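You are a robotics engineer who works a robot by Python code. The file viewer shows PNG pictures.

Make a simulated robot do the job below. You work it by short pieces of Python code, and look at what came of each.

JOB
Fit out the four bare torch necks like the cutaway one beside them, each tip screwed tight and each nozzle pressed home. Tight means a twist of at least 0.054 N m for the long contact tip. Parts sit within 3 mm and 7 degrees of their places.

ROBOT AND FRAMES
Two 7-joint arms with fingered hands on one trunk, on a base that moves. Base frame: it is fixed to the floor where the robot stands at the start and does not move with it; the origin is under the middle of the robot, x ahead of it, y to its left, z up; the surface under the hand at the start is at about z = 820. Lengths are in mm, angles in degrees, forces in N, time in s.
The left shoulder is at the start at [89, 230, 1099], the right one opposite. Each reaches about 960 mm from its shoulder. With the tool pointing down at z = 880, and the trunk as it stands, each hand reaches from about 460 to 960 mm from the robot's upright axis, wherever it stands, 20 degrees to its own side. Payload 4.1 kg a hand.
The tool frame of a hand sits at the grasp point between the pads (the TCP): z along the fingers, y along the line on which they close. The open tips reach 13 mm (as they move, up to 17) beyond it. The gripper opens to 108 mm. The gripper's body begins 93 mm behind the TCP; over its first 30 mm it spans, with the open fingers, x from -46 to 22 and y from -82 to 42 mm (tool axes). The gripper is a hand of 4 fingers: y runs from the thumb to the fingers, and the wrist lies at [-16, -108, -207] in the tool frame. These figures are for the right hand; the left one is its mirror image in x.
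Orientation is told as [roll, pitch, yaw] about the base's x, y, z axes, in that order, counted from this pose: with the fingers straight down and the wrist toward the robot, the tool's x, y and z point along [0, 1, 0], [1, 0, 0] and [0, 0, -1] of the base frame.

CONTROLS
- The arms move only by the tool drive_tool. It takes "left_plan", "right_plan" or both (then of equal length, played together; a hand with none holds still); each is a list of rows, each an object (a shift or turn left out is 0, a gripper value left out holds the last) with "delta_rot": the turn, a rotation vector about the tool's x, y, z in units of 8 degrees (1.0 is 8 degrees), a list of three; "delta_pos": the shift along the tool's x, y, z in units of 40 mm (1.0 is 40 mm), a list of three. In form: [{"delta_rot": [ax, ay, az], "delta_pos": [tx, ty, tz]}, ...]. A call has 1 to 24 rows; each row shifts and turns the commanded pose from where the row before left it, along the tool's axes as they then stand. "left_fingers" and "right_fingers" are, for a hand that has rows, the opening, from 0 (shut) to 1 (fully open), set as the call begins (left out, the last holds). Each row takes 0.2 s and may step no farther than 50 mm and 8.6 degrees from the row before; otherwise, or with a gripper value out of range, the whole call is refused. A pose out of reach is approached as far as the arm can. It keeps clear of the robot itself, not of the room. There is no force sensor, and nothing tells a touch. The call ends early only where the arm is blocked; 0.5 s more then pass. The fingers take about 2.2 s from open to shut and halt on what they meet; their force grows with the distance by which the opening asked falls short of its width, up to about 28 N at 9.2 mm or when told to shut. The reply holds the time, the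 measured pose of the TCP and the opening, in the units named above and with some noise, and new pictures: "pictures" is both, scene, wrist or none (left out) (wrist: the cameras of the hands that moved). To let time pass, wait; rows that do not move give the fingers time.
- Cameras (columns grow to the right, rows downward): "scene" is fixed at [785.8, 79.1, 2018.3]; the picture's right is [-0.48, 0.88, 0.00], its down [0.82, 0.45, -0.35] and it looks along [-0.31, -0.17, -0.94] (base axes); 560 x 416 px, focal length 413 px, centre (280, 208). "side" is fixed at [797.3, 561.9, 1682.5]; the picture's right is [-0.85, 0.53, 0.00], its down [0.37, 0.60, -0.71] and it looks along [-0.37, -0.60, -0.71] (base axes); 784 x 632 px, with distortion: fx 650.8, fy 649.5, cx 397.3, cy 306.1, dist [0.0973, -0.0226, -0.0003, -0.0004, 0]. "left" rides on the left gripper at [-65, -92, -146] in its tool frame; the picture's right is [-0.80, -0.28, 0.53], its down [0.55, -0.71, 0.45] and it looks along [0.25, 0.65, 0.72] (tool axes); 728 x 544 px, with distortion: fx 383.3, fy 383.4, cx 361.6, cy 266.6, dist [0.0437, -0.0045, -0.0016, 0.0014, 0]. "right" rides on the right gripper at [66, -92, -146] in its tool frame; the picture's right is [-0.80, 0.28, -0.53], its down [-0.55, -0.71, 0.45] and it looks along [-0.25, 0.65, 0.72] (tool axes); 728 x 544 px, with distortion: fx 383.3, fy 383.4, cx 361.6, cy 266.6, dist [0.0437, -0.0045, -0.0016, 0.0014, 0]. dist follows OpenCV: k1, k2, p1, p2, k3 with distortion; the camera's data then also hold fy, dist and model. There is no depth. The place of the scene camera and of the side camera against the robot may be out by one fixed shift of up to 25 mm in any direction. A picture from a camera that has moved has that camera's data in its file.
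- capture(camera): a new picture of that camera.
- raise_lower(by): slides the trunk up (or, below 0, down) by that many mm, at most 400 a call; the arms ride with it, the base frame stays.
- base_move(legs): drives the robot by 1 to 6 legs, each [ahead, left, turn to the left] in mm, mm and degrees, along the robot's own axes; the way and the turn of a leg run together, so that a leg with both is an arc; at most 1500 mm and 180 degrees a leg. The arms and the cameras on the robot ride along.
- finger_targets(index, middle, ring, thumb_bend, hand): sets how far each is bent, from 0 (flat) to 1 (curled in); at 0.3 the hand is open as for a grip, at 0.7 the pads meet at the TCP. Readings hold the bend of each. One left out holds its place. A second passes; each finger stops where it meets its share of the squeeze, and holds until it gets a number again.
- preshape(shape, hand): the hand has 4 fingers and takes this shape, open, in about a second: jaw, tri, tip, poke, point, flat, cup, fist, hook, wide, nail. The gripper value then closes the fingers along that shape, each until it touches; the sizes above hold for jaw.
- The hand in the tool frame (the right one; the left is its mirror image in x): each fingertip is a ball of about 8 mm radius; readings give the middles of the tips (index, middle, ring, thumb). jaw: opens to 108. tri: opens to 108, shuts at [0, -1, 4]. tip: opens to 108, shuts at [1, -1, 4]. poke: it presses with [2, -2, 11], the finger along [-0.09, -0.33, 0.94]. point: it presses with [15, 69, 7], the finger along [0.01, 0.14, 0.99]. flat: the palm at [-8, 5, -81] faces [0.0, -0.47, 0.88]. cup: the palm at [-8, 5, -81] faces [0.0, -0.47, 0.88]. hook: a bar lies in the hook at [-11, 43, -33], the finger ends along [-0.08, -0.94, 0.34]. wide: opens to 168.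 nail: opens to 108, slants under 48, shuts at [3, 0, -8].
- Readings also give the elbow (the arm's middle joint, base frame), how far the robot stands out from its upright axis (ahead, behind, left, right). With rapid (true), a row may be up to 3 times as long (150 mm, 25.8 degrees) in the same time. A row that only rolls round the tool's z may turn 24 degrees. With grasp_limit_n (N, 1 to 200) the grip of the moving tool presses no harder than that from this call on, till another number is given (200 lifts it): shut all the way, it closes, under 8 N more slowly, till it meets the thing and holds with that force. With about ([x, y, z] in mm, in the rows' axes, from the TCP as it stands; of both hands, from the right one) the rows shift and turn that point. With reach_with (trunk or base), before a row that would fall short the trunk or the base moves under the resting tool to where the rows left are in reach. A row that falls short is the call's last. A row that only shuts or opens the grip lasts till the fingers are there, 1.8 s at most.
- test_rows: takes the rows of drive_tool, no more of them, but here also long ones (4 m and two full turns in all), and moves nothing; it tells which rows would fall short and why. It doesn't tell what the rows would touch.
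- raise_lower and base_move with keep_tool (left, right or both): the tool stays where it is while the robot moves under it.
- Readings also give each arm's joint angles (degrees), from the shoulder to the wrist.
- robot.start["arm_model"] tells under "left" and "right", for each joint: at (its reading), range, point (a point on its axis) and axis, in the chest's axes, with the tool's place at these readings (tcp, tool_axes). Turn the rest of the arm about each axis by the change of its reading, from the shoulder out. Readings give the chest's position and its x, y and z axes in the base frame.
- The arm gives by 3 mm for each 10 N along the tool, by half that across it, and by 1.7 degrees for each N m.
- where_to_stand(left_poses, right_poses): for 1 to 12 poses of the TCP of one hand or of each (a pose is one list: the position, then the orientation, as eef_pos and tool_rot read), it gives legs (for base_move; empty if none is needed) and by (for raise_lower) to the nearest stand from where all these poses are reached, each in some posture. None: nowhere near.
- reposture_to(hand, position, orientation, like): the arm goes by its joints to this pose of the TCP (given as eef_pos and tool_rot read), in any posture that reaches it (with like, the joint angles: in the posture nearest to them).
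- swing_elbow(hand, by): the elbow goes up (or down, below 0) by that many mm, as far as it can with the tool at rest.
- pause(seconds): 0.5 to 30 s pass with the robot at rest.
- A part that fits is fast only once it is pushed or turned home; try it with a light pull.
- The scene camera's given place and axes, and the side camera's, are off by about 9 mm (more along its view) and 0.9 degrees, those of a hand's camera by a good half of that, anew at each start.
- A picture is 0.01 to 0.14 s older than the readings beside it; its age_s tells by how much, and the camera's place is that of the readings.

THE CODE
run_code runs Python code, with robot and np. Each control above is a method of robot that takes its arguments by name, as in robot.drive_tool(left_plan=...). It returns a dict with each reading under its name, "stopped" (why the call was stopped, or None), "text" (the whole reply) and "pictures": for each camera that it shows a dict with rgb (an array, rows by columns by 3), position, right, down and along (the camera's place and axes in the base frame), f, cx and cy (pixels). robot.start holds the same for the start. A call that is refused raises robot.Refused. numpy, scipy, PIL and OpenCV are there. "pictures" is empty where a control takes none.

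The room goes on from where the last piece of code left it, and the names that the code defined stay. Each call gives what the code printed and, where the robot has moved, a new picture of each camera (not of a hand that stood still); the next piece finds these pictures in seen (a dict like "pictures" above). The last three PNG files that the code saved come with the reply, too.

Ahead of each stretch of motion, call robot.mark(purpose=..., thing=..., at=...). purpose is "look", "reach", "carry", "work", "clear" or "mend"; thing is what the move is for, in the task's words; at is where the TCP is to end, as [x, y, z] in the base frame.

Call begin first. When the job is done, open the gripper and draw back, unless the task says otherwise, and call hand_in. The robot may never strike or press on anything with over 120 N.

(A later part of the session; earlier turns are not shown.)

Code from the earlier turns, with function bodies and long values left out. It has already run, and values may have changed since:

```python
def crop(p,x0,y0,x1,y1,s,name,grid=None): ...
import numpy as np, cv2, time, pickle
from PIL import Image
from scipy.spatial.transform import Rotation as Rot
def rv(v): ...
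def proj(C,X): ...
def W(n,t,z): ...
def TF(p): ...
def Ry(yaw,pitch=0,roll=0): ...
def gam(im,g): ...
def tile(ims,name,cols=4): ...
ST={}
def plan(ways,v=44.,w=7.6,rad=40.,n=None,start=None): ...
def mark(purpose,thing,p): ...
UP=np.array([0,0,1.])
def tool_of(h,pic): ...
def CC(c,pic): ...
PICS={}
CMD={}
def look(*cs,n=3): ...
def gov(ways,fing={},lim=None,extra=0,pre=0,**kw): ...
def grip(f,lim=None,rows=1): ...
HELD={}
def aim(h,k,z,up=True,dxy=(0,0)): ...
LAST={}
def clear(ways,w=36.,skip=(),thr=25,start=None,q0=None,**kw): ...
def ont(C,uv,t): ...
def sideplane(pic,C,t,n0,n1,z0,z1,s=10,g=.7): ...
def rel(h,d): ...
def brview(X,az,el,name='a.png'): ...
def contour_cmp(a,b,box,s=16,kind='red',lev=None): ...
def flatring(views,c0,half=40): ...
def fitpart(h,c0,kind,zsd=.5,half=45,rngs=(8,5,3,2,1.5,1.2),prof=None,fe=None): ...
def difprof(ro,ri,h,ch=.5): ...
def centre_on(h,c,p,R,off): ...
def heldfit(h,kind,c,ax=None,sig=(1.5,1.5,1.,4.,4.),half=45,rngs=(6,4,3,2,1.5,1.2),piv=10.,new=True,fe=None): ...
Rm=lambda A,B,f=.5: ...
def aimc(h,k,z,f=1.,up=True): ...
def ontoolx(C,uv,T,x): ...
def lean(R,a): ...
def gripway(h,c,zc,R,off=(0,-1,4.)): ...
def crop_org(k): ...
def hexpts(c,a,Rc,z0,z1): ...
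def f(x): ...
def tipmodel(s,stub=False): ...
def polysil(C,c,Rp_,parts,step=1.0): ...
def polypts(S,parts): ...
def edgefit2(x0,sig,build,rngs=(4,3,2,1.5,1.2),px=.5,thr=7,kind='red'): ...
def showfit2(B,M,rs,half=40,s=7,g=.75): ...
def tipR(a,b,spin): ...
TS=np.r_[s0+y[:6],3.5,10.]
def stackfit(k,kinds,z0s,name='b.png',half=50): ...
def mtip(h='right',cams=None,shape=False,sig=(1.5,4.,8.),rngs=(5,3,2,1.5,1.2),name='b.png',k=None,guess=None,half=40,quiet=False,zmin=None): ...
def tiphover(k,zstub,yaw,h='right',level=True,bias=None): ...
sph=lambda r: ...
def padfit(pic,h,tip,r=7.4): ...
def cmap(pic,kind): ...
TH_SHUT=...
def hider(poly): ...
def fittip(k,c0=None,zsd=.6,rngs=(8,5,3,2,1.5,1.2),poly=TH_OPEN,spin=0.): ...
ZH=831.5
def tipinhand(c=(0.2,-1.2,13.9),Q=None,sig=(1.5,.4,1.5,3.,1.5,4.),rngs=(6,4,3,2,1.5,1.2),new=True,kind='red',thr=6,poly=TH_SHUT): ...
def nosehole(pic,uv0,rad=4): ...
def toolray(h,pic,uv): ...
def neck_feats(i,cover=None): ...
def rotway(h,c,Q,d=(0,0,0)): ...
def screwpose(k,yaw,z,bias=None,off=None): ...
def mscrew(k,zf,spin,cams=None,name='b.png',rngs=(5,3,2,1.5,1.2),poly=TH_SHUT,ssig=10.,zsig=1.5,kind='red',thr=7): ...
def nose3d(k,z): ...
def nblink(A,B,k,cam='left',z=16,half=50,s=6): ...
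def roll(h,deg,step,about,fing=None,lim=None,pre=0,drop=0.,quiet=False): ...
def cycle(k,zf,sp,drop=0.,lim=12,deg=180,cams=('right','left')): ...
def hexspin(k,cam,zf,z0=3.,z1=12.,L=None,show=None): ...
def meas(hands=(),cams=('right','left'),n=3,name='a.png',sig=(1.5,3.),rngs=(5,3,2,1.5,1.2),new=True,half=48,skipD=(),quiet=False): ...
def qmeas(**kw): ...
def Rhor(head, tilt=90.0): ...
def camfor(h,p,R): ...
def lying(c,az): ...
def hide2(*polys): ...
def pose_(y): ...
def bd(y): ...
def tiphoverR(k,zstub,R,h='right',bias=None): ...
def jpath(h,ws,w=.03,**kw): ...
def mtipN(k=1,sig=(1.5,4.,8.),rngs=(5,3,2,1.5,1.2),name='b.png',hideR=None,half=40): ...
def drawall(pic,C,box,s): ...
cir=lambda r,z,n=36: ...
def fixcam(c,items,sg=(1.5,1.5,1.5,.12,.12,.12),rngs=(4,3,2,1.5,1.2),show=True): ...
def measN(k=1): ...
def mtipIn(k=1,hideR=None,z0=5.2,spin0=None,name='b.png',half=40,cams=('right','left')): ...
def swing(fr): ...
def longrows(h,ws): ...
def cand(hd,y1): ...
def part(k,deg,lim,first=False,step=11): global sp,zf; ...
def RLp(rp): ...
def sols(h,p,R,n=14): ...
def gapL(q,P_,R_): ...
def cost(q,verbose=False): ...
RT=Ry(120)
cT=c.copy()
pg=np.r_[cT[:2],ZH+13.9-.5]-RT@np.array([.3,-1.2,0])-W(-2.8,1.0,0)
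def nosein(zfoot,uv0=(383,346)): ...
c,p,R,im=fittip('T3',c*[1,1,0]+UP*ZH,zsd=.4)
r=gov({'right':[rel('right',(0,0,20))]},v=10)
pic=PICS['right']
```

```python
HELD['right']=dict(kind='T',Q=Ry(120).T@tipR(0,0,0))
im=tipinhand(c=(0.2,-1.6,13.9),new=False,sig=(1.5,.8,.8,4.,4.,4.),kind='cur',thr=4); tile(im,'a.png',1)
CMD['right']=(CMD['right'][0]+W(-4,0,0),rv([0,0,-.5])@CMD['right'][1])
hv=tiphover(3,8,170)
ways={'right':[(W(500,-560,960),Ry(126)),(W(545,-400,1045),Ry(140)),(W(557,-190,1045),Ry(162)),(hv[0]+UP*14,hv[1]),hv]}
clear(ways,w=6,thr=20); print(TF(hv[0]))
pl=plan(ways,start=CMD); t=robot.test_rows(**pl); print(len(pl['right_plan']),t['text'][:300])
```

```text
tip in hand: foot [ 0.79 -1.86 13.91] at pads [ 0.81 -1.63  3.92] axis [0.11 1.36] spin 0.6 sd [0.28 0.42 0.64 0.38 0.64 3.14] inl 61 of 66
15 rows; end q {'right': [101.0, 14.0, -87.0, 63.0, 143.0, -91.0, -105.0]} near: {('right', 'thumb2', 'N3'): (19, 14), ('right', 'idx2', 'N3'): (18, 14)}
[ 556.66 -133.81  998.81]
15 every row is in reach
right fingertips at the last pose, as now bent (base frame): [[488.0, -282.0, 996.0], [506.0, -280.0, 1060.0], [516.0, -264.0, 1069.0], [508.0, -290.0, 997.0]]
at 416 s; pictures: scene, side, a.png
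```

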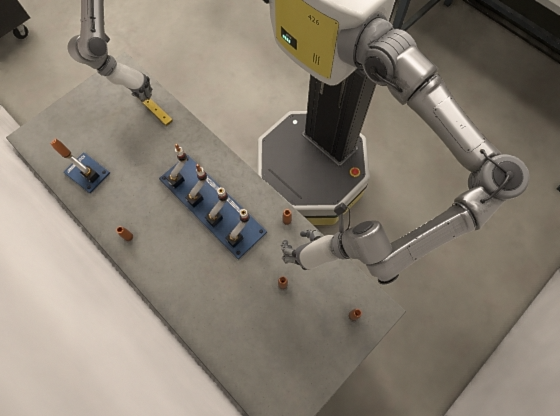

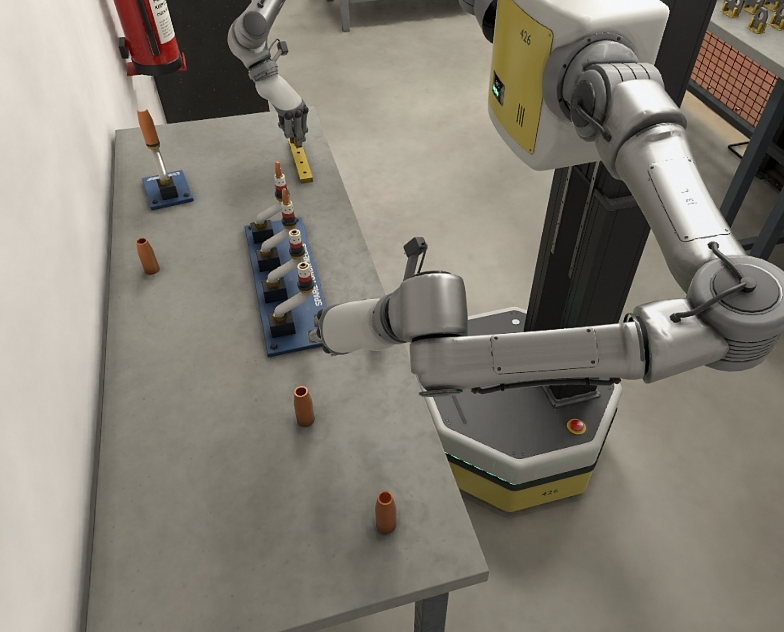

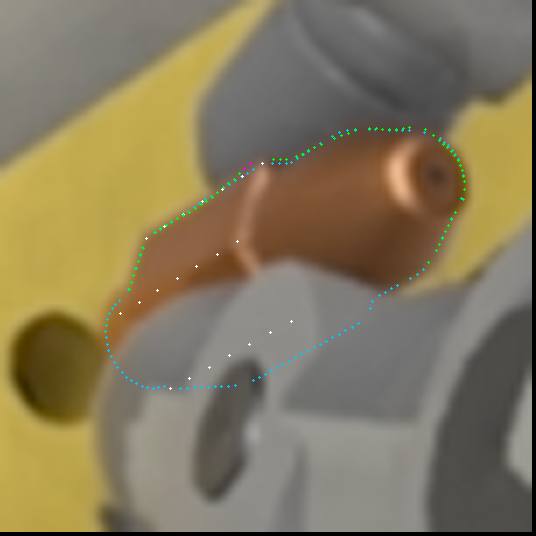

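```python
pic=PICS['right']; C=CC('right',pic); p,R=tool_of('right',pic); H=HELD['right']
print(H['c'],H['ax'],proj(C,p+R@(H['c']+H['ax']*TS[5])),nosehole(pic,(382,342),5))
print(pic['rgb'][334:346,376:388].mean(2).round().astype(int))
```

```text
[ 0.79 -1.86 13.91] [ 0.    0.02 -1.  ] [379.77 342.23] (array([380.62, 338.36]), np.float32(30.754547))
[[ 54  53  52  52  54  54  59  70  93 114 123 123]
 [ 53  53  52  51  51  51  57  78 105 120 121 119]
 [ 48  51  51  52  51  52  62  90 113 120 118 118]
 [ 53  63  65  62  58  56  74 106 119 118 117 118]
 [ 80  93  81  65  58  55  67  98 114 117 118 117]
 [110 106  76  56  52  51  53  69  95 115 118 117]
 [133  94  57  48  50  53  52  52  71 108 118 117]
 [144  84  49  47  47  49  53  52  58  93 117 118]
 [146  80  48  47  40  36  45  52  49  76 117 120]
 [153  89  51  48  40  34  42  51  47  65 112 120]
 [161 106  57  48  46  43  48  52  46  62 111 121]
 [157 120  69  49  49  49  51  53  44  61 110 121]]
at 416 s; pictures: none, as the robot has not moved
```

```python
mark('carry','contact tip',hv[0])
r=gov(ways,extra=1); print(r['right_joint angles'])
meas([]); y=mtip(k=3)
```

```text
right at [ 555.91 -131.34  998.26] [  0.27  -1.62 169.94] err [-0.75  2.47 -0.55] w 4.4 t 419.5
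[99.3, 14.2, -83.9, 63.4, 140.0, -92.1, -103.5]
right cam fix [-1.02  0.04 -0.34] [-0.01  0.07  0.06] sd [0.33 0.29 0.26] true-cmd [-2.02  2.4  -0.81] pts 93
left cam fix [ 0.19 -0.19 -0.3 ] [-0.05  0.03 -0.04] sd [0.31 0.26 0.38] true-cmd [ 1.73 -0.05 -3.04] pts 253
tip: hex foot vs N3 [-0.52  2.31 13.39] stub end [-0.51  2.03  6.4 ] tilt [-2.28 -0.03] spin 50.3 spin-yaw -29.7 | in hand [ 1.26 -1.83 13.71] [-1.94  2.11] sd [0.05 0.15 0.08 0.62 0.33 1.58] pts [(0, 43, 38), (1, 84, 72)]
at 419 s; pictures: scene, right, side, b.png
```

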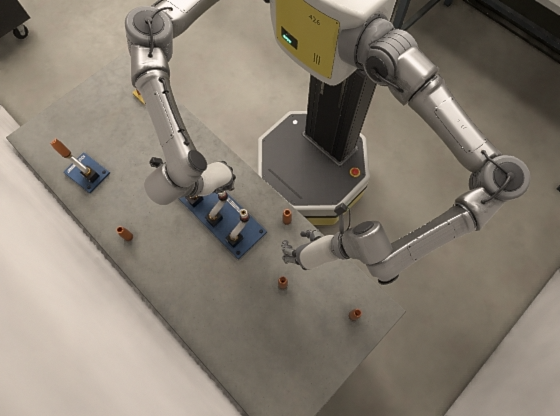

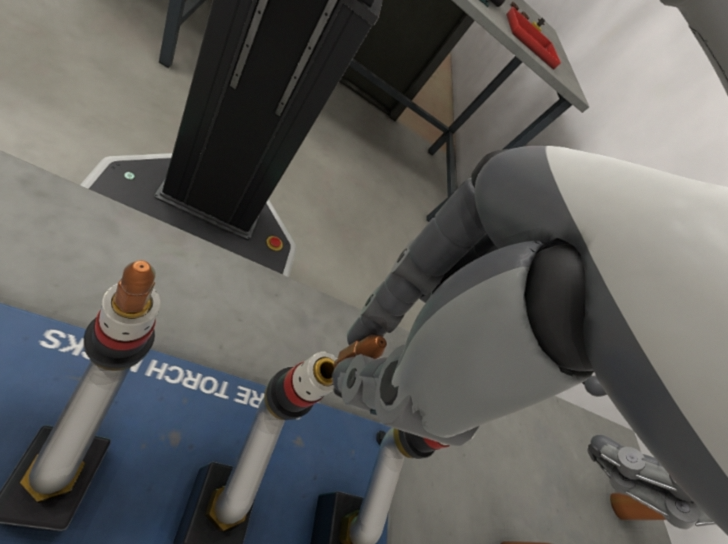

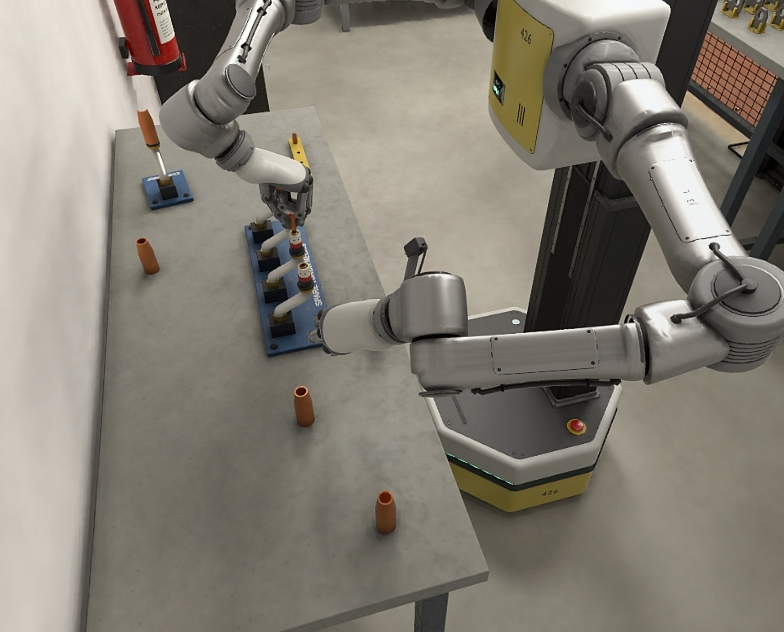

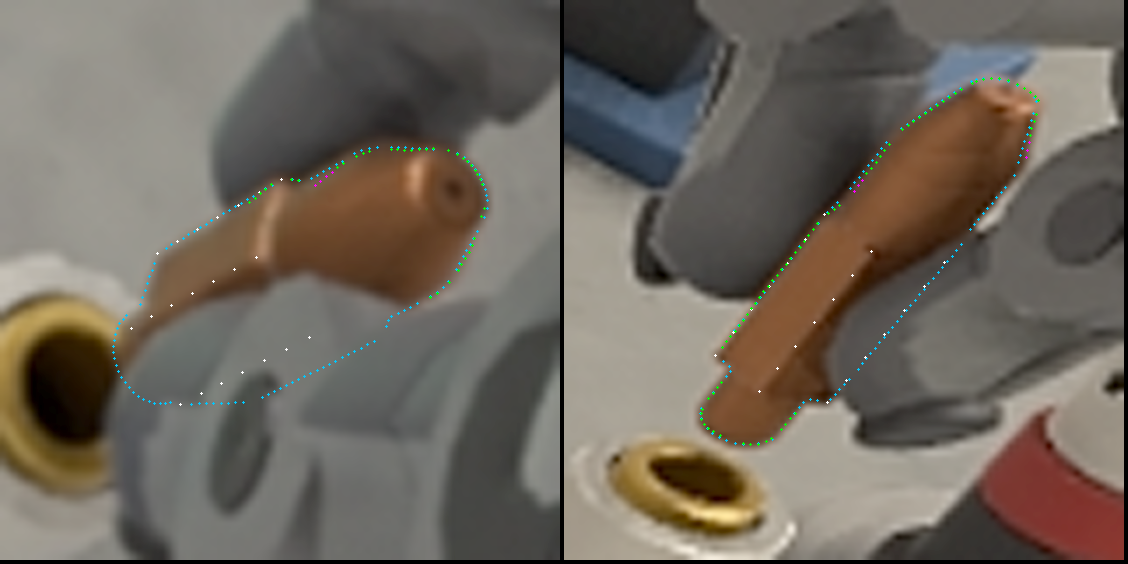

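```python
w_=aim('right',3,7+1.3)
r=gov({'right':[w_]},v=2.5,w=2)
meas([]); y=mtip(k=3)
```

```text
right at [ 557.85 -136.3   995.04] [ -2.43  -1.87 170.04] err [0.67 0.4  1.37] w 4.4 t 420.7
right cam fix [-0.95  0.31 -0.43] [0.01 0.08 0.06] sd [0.34 0.3  0.32] true-cmd [-0.58  0.63  1.07] pts 90
left cam fix [ 0.47 -0.28  0.  ] [-0.04  0.05 -0.03] sd [0.31 0.26 0.39] true-cmd [ 1.87  0.43 -2.74] pts 251
tip: hex foot vs N3 [ 1.23 -1.04 10.09] stub end [ 1.17 -0.78  3.1 ] tilt [2.17 0.47] spin 49.5 spin-yaw 29.4 | in hand [ 0.67 -1.45 13.73] [-0.36  1.12] sd [0.08 0.3  0.08 1.14 0.56 1.85] pts [(0, 47, 42), (1, 80, 72)]
at 421 s; pictures: scene, right, side, b.png
```

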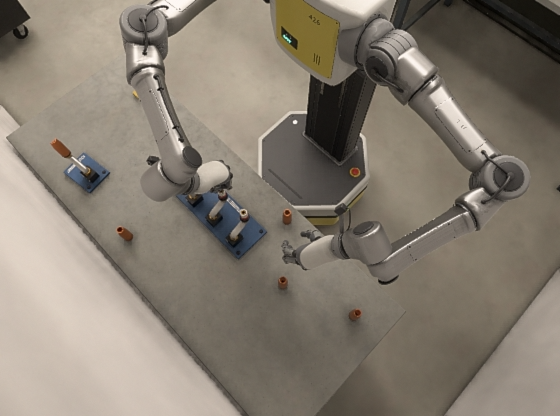

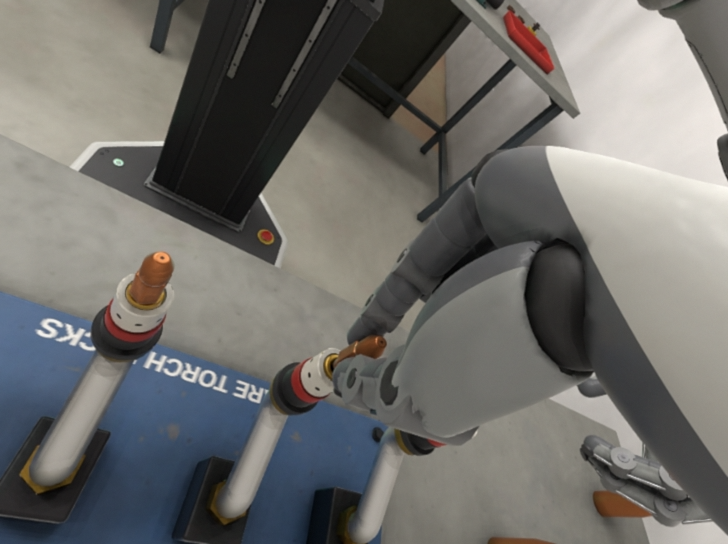

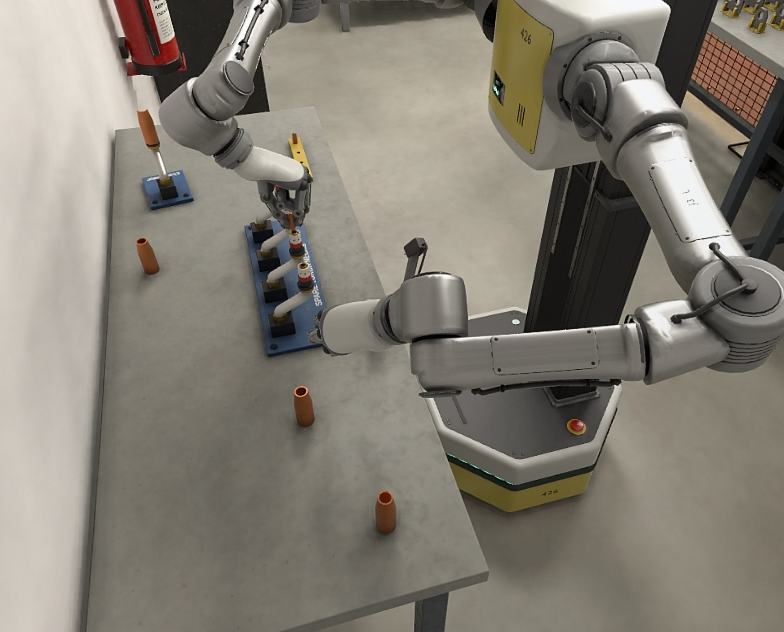

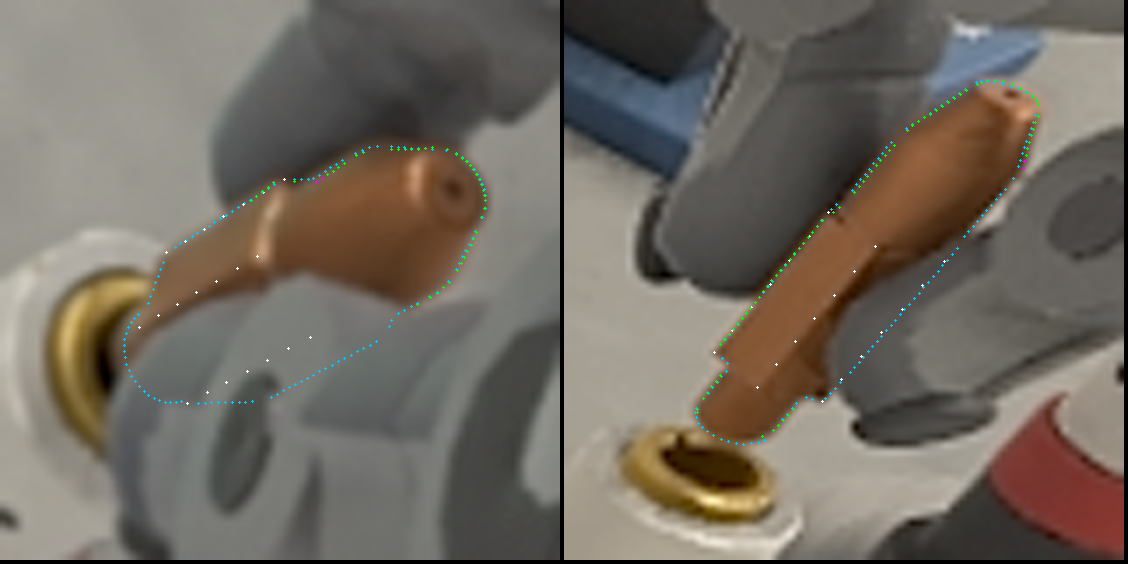

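```python
c_,ax_=HELD['right']['now']; b_=c_-ax_*TS[7]
Qv=Ry(170)@CMD['right'][1].T
r=gov({'right':[rotway('right',b_,Qv,(-0.4,0.1,-1.6))]},v=2,w=2)
HELD['right']['Q']=Rot.align_vectors([[-.012,.024,-1]],[HELD['right']['ax']])[0].as_matrix()@HELD['right']['Q']
meas([]); y=mtip(k=3,sig=(1.5,1.2,8.))
```

```text
right at [ 557.29 -134.65  994.22] [ -0.36   0.01 170.03] err [1.   1.08 2.19] w 4.6 t 421.6
right cam fix [-1.31  0.62 -0.63] [-0.    0.11  0.04] sd [0.33 0.29 0.29] true-cmd [-0.66  1.63  1.71] pts 102
left cam fix [ 0.29 -0.39 -0.39] [-0.08  0.01 -0.05] sd [0.32 0.26 0.38] true-cmd [ 1.79  0.25 -3.08] pts 266
tip: hex foot vs N3 [0.32 0.27 9.09] stub end [0.46 0.22 2.1 ] tilt [-0.42 -1.14] spin 53.0 spin-yaw -27.1 | in hand [ 0.81 -1.19 13.78] [-0.55  1.29] sd [0.07 0.15 0.07 0.54 0.36 1.91] pts [(0, 49, 45), (1, 80, 56)]
at 422 s; pictures: scene, side, b.png
```

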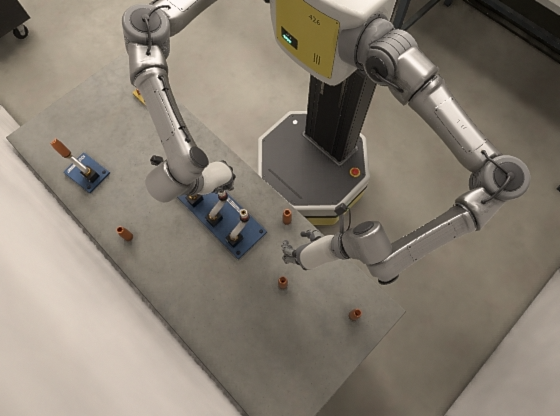

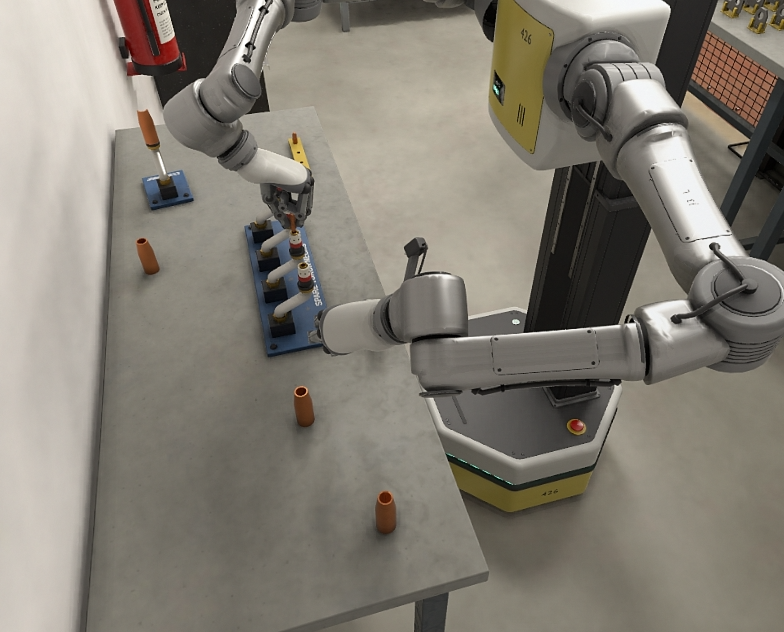

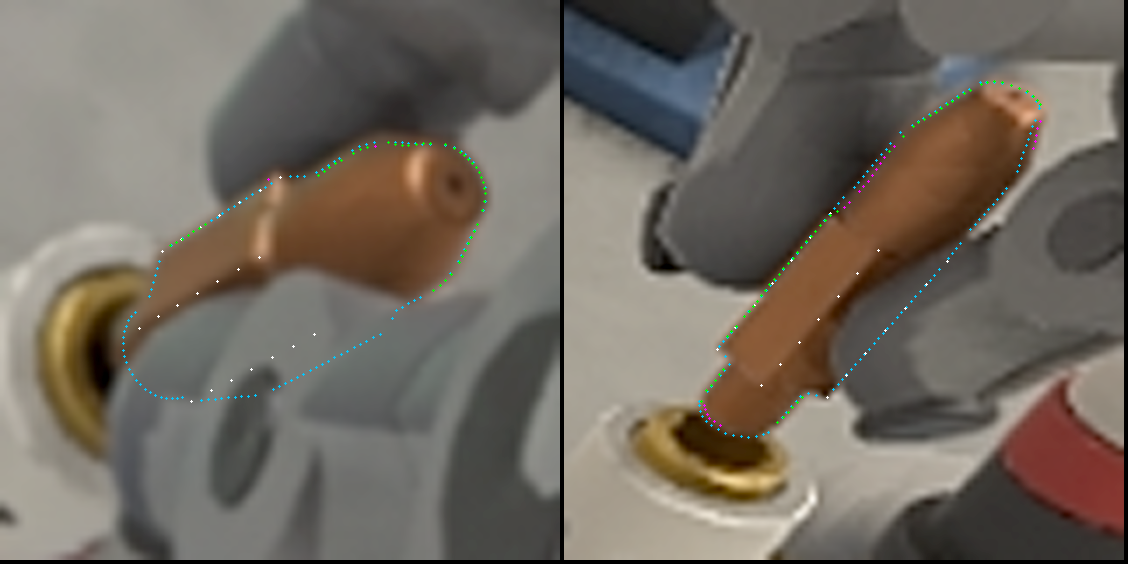

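```python
r=gov({'right':[rel('right',(-0.3,-0.1,-4.4))]},v=2,w=2)
meas([]); y=mtipIn(3,hider(TH_SHUT),z0=5.)
```

```text
right at [ 556.19 -134.86  989.37] [ -0.39   0.01 170.01] err [0.2  0.96 1.74] w 5.6 t 422.7
right cam fix [-0.65  0.46 -0.47] [0.03 0.06 0.06] sd [0.35 0.29 0.3 ] true-cmd [-0.69  1.42  1.4 ] pts 99
left cam fix [ 0.72 -0.09 -0.8 ] [-0.    0.02 -0.02] sd [0.32 0.27 0.38] true-cmd [ 1.37  0.65 -3.05] pts 248
stub end [0.4  0.29] foot z 4.89 tilt [ 1.15 -0.29] spin 34.9 sd [0.29 0.33 0.17 0.58 0.68 5.01] off [-0.18  0.05  0.16] in hand [ 0.6  -1.33 13.12] [ 0.01  0.   -1.  ] [(0, 60, 32), (1, 70, 50)]
at 423 s; pictures: scene, right, side, b.png
```

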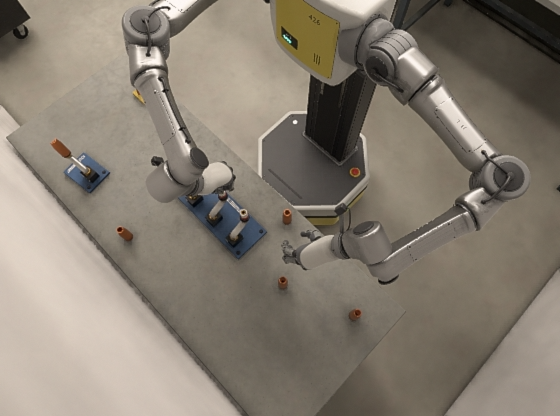

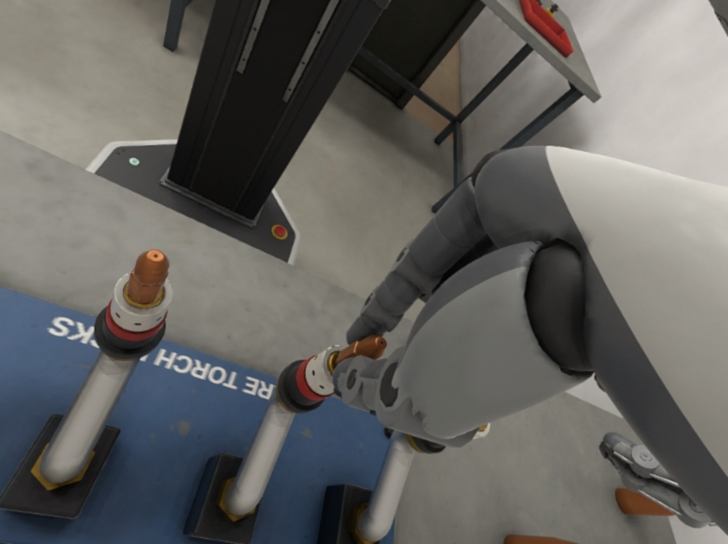

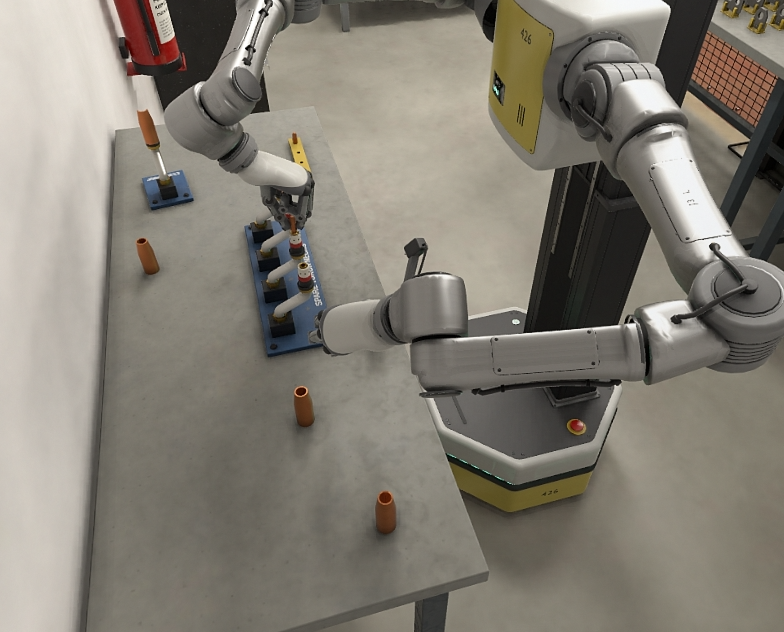

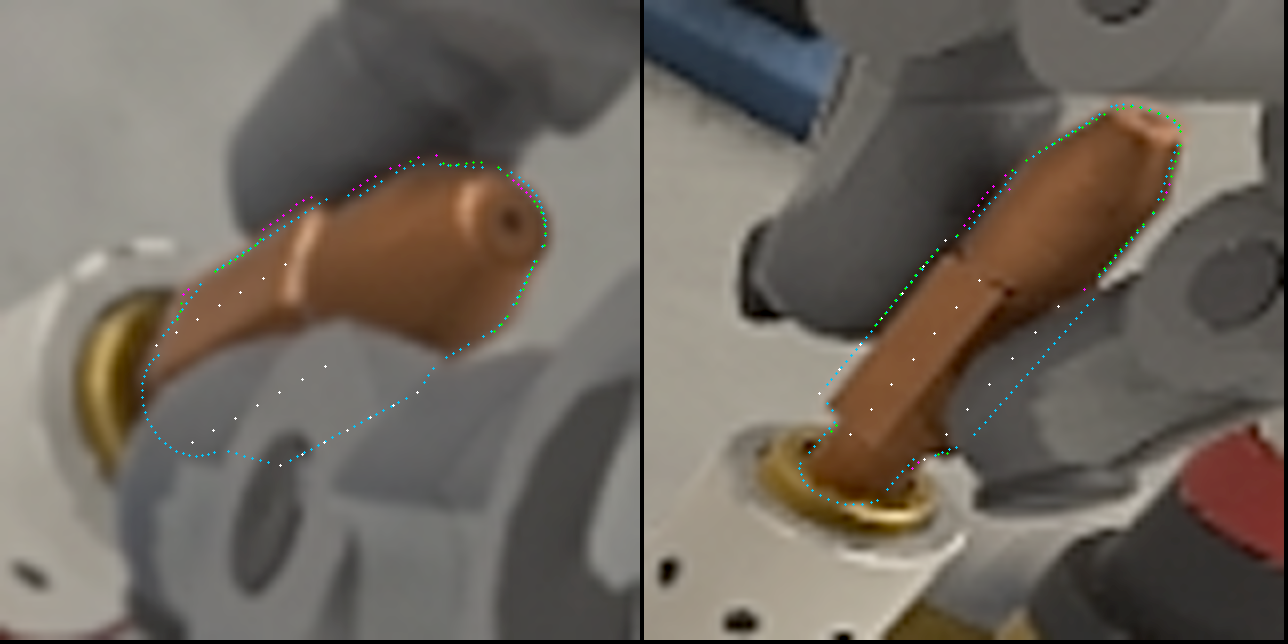

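```python
mark('work','contact tip',CMD['right'][0])
qmeas(new=False); zf,sp=mscrew(3,5.,52.,name=None); print(hexspin(3,'left',5.)); SP0=sp
OFFT=np.array([0.5,-1.3,0])
r=roll('right',-180,11,OFFT,fing=0,lim=10,drop=0.6); print(r['right_joint angles'])
qmeas(); HIST=[dict(LAST)]; zf,sp=mscrew(3,zf-.62,sp-180,name='b.png')
if 3.6<zf<4.7: zf,sp=cycle(3,zf,sp,0.,lim=12)
```

```text
N3 tip: foot z 4.99 xy [0.13 0.04] tilt [0.56 0.27] spin 52.5 flat-yaw -27.6 | foot in tool [ 0.72 -1.31 13.18] sd z 0.08 spin 1.4 [(0, 60, 56), (1, 65, 49)]
(np.float64(53.32265363728753), np.float64(-0.6157590018378364))
right yaw -10.2 err [0.13 2.37 2.34] w 4.2 tips [1.5, 9.4, 5.1] [0.0, -11.7, 3.4] t 427.3
[100.4, 23.5, -93.9, 115.2, 60.8, -87.6, 127.7]
N3 tip: foot z 4.42 xy [0.02 0.17] tilt [0.21 0.11] spin -128.6 flat-yaw -28.7 | foot in tool [ 0.78 -2.17 12.52] sd z 0.15 spin 2.2 [(0, 52, 51), (1, 65, 61)]
right yaw -10.2 err [0.72 1.11 1.35] w 5.2 tips [2.2, 9.2, 4.5] [0.4, -12.0, 3.2] t 435.6
N3 tip: foot z 3.94 xy [0.06 0.2 ] tilt [-0.03 -0.16] spin -308.0 flat-yaw -28.3 | foot in tool [ 1.88 -1.93 12.23] sd z 0.13 spin 1.7 [(0, 59, 59), (1, 60, 59)]
at 436 s; pictures: scene, right, side, b.png, a.png
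```

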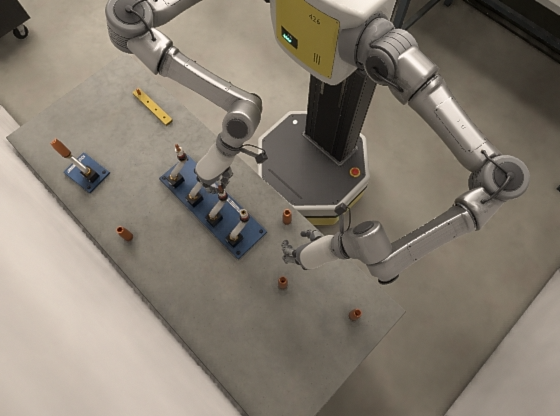

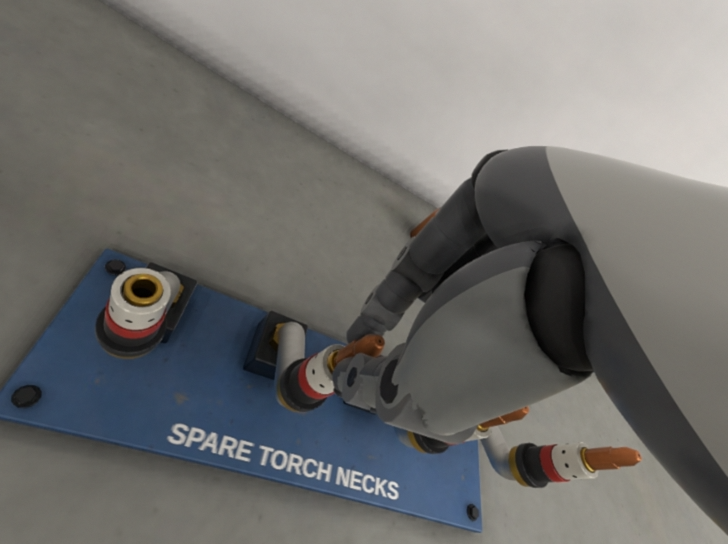

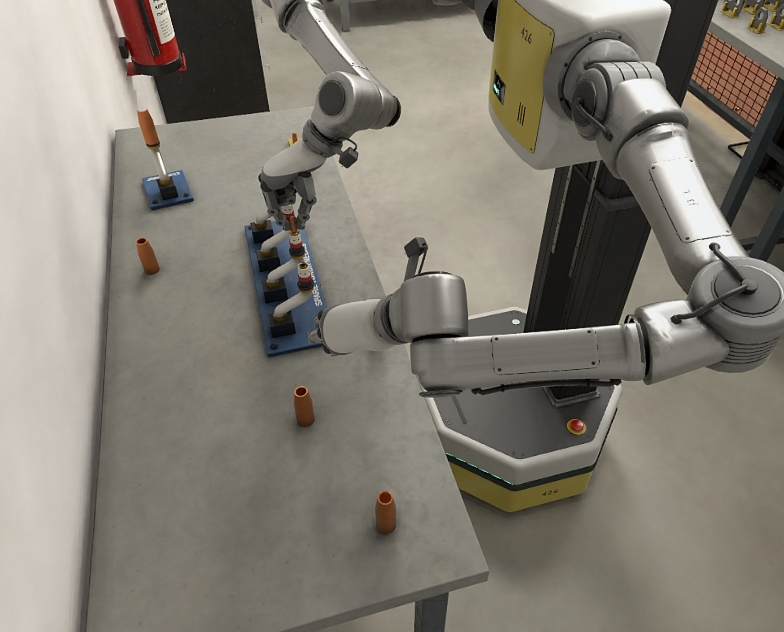

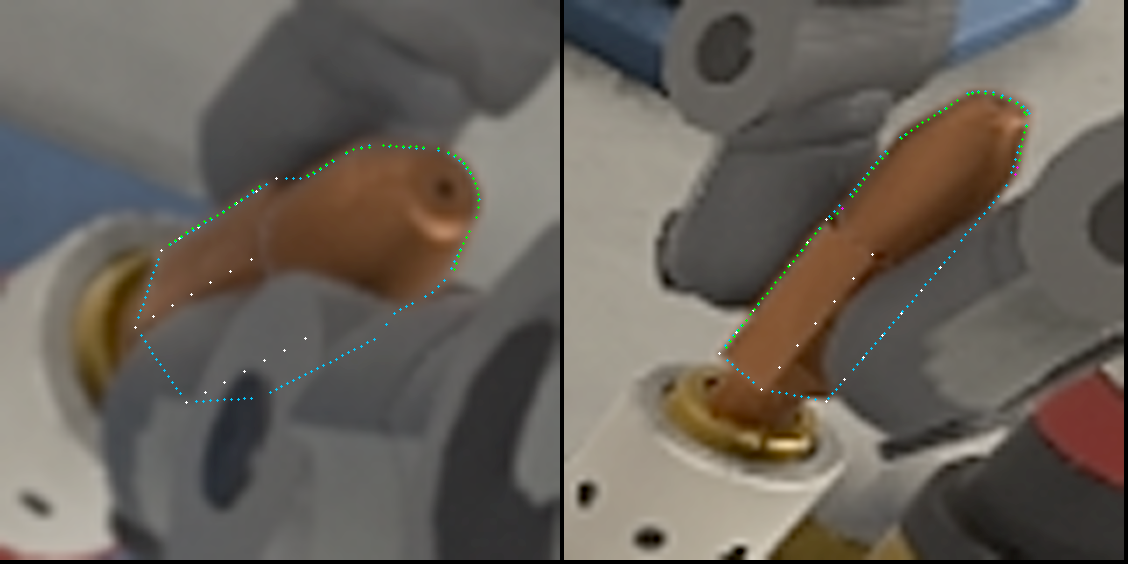

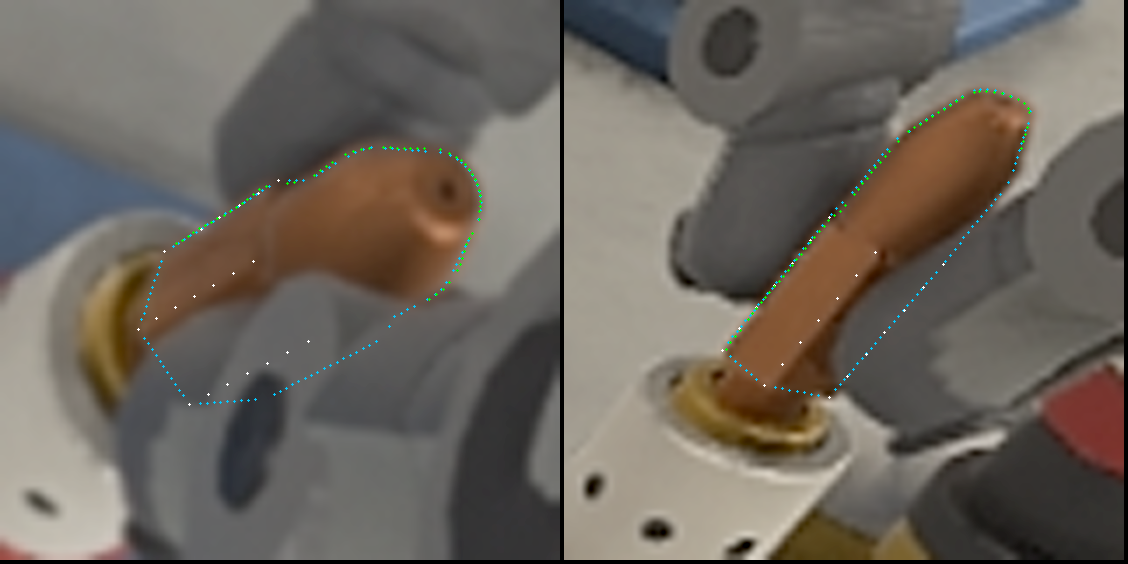

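```python
for d in (0.,0.,1.1,0.,1.1):
    zprev=zf; zf,sp=cycle(3,zf,sp,d,lim=12)
    if not(0.2<zprev-zf<1.1): print('check'); break
```

```text
right yaw -10.3 err [1.2  1.34 1.45] w 5.3 tips [2.7, 7.4, 4.8] [0.5, -11.4, 2.9] t 444.2
N3 tip: foot z 3.27 xy [-0.03 -0.07] tilt [0.26 0.17] spin -486.1 flat-yaw -25.8 | foot in tool [ 1.33 -2.55 14.14] sd z 0.12 spin 2.2 [(0, 49, 49), (1, 62, 59)]
right yaw -10.0 err [1.54 0.84 1.66] w 5.8 tips [1.4, 8.2, 4.7] [0.4, -12.7, 3.2] t 453.4
N3 tip: foot z 2.68 xy [-0.03  0.05] tilt [0.39 0.11] spin -668.2 flat-yaw -28.1 | foot in tool [ 1.08 -2.6  14.33] sd z 0.13 spin 2.2 [(0, 56, 53), (1, 62, 59)]
right yaw -10.5 err [0.7  2.49 0.91] w 8.0 tips [1.2, 7.9, 4.1] [-0.1, -13.1, 3.3] t 462.6
N3 tip: foot z 2.10 xy [-0.01  0.12] tilt [0.3  0.09] spin -847.4 flat-yaw -27.1 | foot in tool [ 0.82 -2.64 13.27] sd z 0.13 spin 2.2 [(0, 53, 51), (1, 63, 60)]
right yaw -10.4 err [0.88 0.64 1.59] w 6.5 tips [2.7, 8.1, 3.0] [0.2, -12.3, 1.9] t 471.1
N3 tip: foot z 1.63 xy [0.03 0.21] tilt [ 0.04 -0.22] spin -1023.7 flat-yaw -23.6 | foot in tool [ 1.17 -2.63 13.63] sd z 0.16 spin 2.2 [(0, 51, 50), (1, 62, 55)]
right yaw -10.7 err [0.62 2.56 1.2 ] w 6.4 tips [0.7, 7.6, 4.6] [0.2, -13.1, 3.3] t 479.8
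N3 tip: foot z 0.89 xy [0.07 0.13] tilt [ 0.31 -0.26] spin -1208.1 flat-yaw -27.4 | foot in tool [ 0.54 -2.5  13.98] sd z 0.15 spin 1.7 [(0, 50, 49), (1, 63, 59)]
at 480 s; pictures: scene, side, a.png
```

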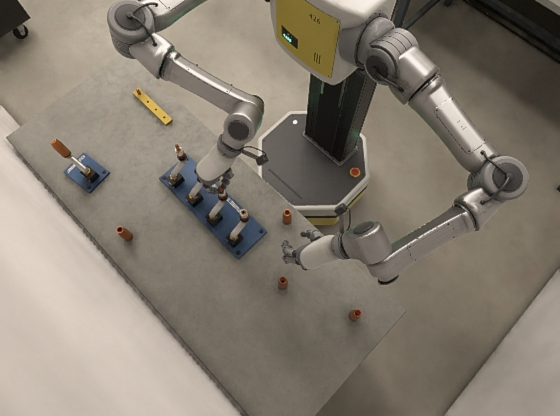

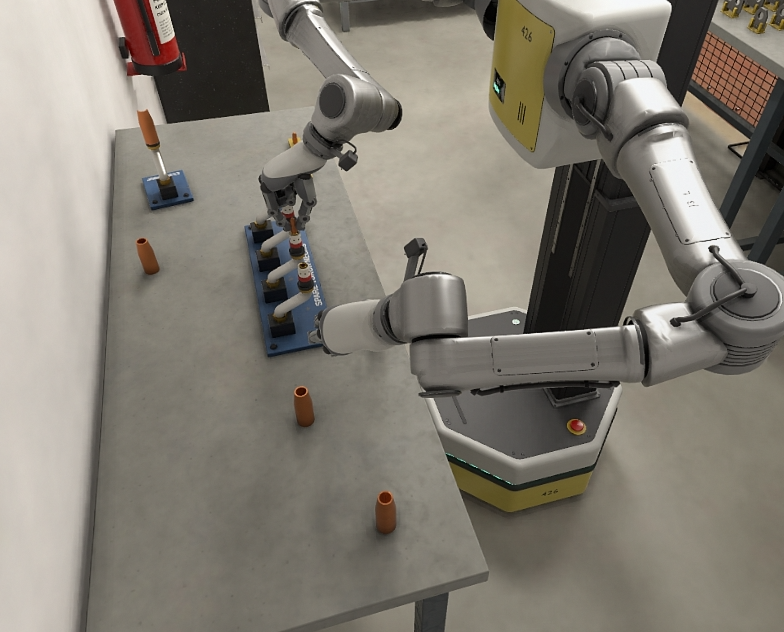

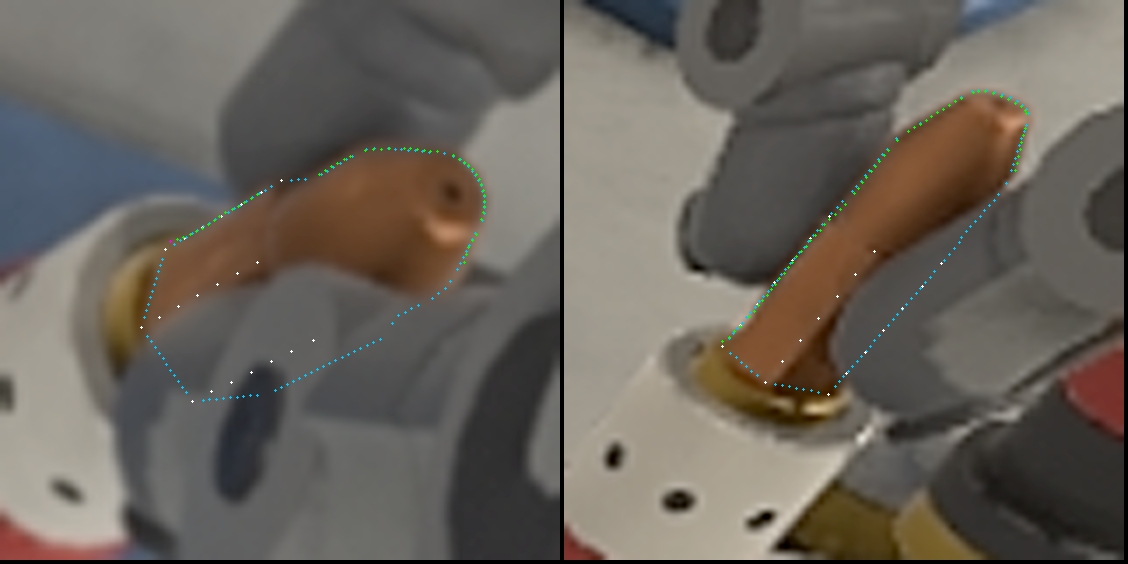

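```python
r=roll('right',180,18,OFFT,fing=.2,pre=1,drop=0.6,quiet=True)
z2,s2=part(3,180,20,True,step=13); zf,sp=z2,s2
z2,s2=part(3,14,20,step=4)
```

```text
right yaw -10.6 err [-0.12  1.42  1.06] w 5.4 tips [1.8, 8.2, 4.5] [-0.3, -12.7, 3.1] t 488.3
if followed: -1388.1 (mod 60 51.9), if stuck: 51.9 hexspin [[4.3, -0.38], [22.91, -0.07]]
N3 tip: foot z 0.04 xy [ 0.01 -0.03] tilt [0.61 0.12] spin -1384.6 flat-yaw -24.2 | foot in tool [ 0.95 -2.28 14.09] sd z 0.14 spin 2.4 [(0, 55, 51), (1, 60, 57)]
right yaw -24.3 err [0.39 1.64 0.94] w 4.8 tips [1.8, 8.2, 4.5] [0.0, -13.6, 2.3] t 489.6
if followed: -1398.6 (mod 60 41.4), if stuck: 55.4 hexspin [[51.34, -0.38], [37.7, 0.08]]
N3 tip: foot z 0.11 xy [-0.06  0.05] tilt [-0.15  0.24] spin -1393.4 flat-yaw -19.1 | foot in tool [ 0.96 -2.83 13.83] sd z 0.24 spin 2.9 [(0, 49, 48), (1, 49, 47)]
at 490 s; pictures: scene, right, side, a.png
```

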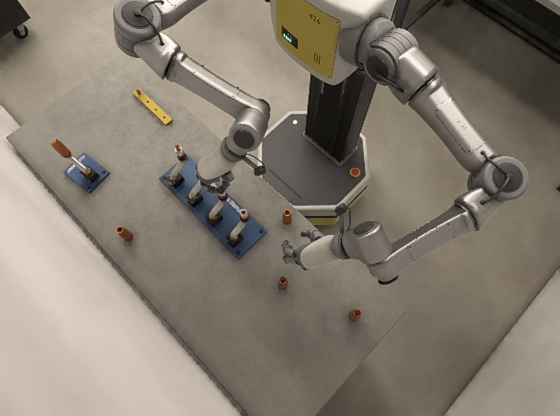

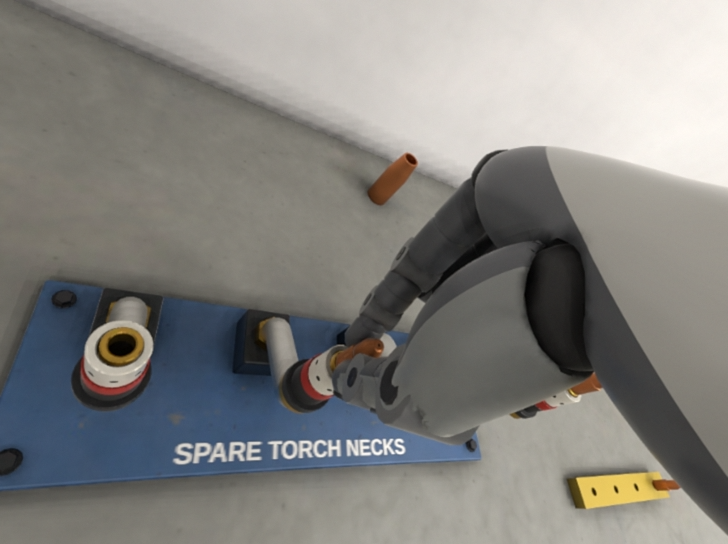

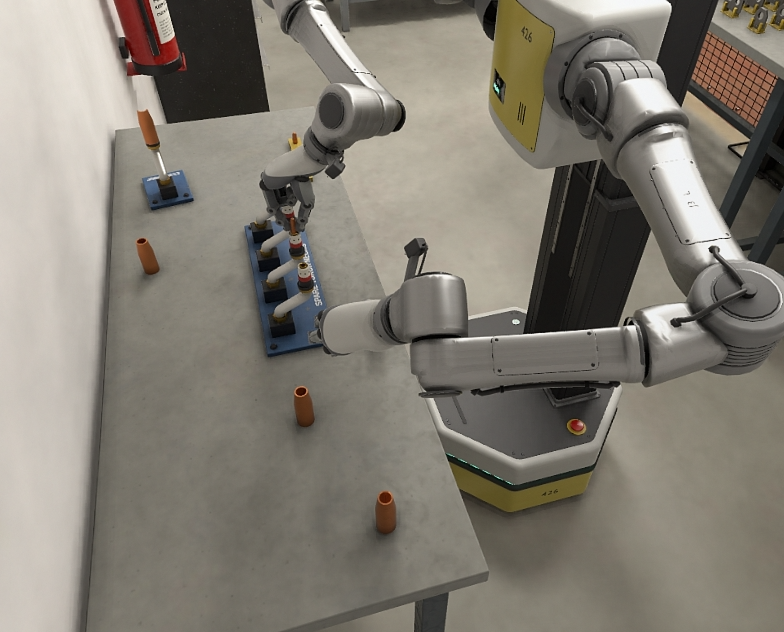

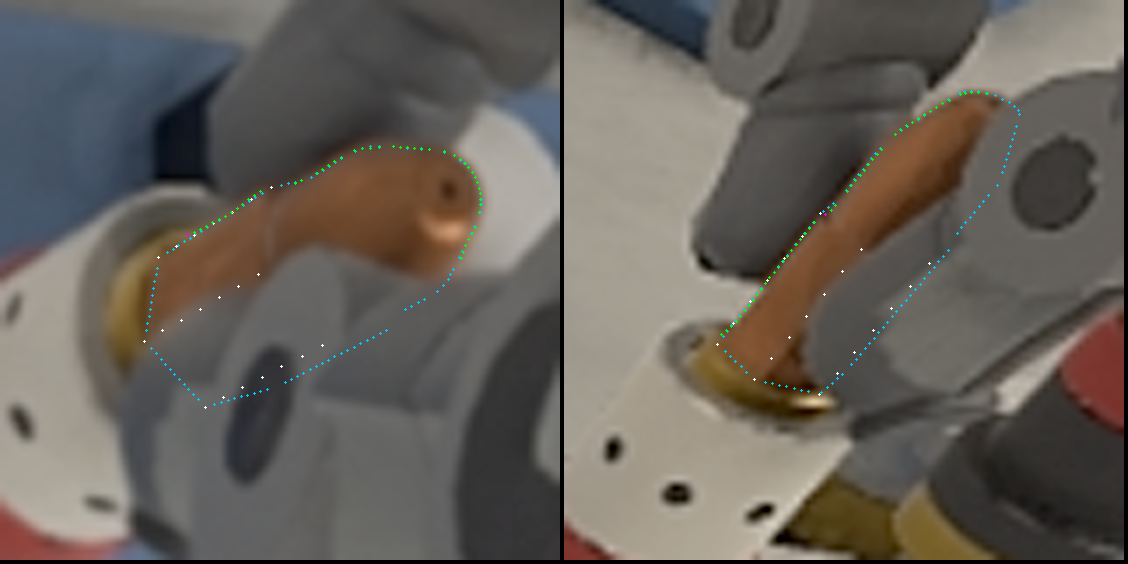

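```python
zf,sp=z2,-1389.
z2,s2=part(3,12,20,step=4); print(ST['r']['right_joint angles'])
tile([crop(L['P']['left'],635,120,705,190,6,None) for L in HIST[-4:]]+[crop(L['P']['right'],325,315,395,385,6,None) for L in HIST[-4:]],'b.png',4)
```

```text
right yaw -36.4 err [2.76 2.6  1.13] w 4.8 tips [3.7, 8.1, 3.5] [0.0, -13.6, 2.3] t 490.7
if followed: -1401.0 (mod 60 39.0), if stuck: 51.0 hexspin [[10.33, 0.07], [17.01, 0.15]]
N3 tip: foot z -0.08 xy [0.   0.08] tilt [-0.32 -0.39] spin -1395.6 flat-yaw -9.2 | foot in tool [-0.72 -2.35 13.55] sd z 0.46 spin 3.2 [(0, 33, 33), (1, 25, 25)]
[98.7, 16.3, -90.1, 106.4, 72.0, -101.3, 146.5]
at 491 s; pictures: scene, right, side, a.png, b.png
```

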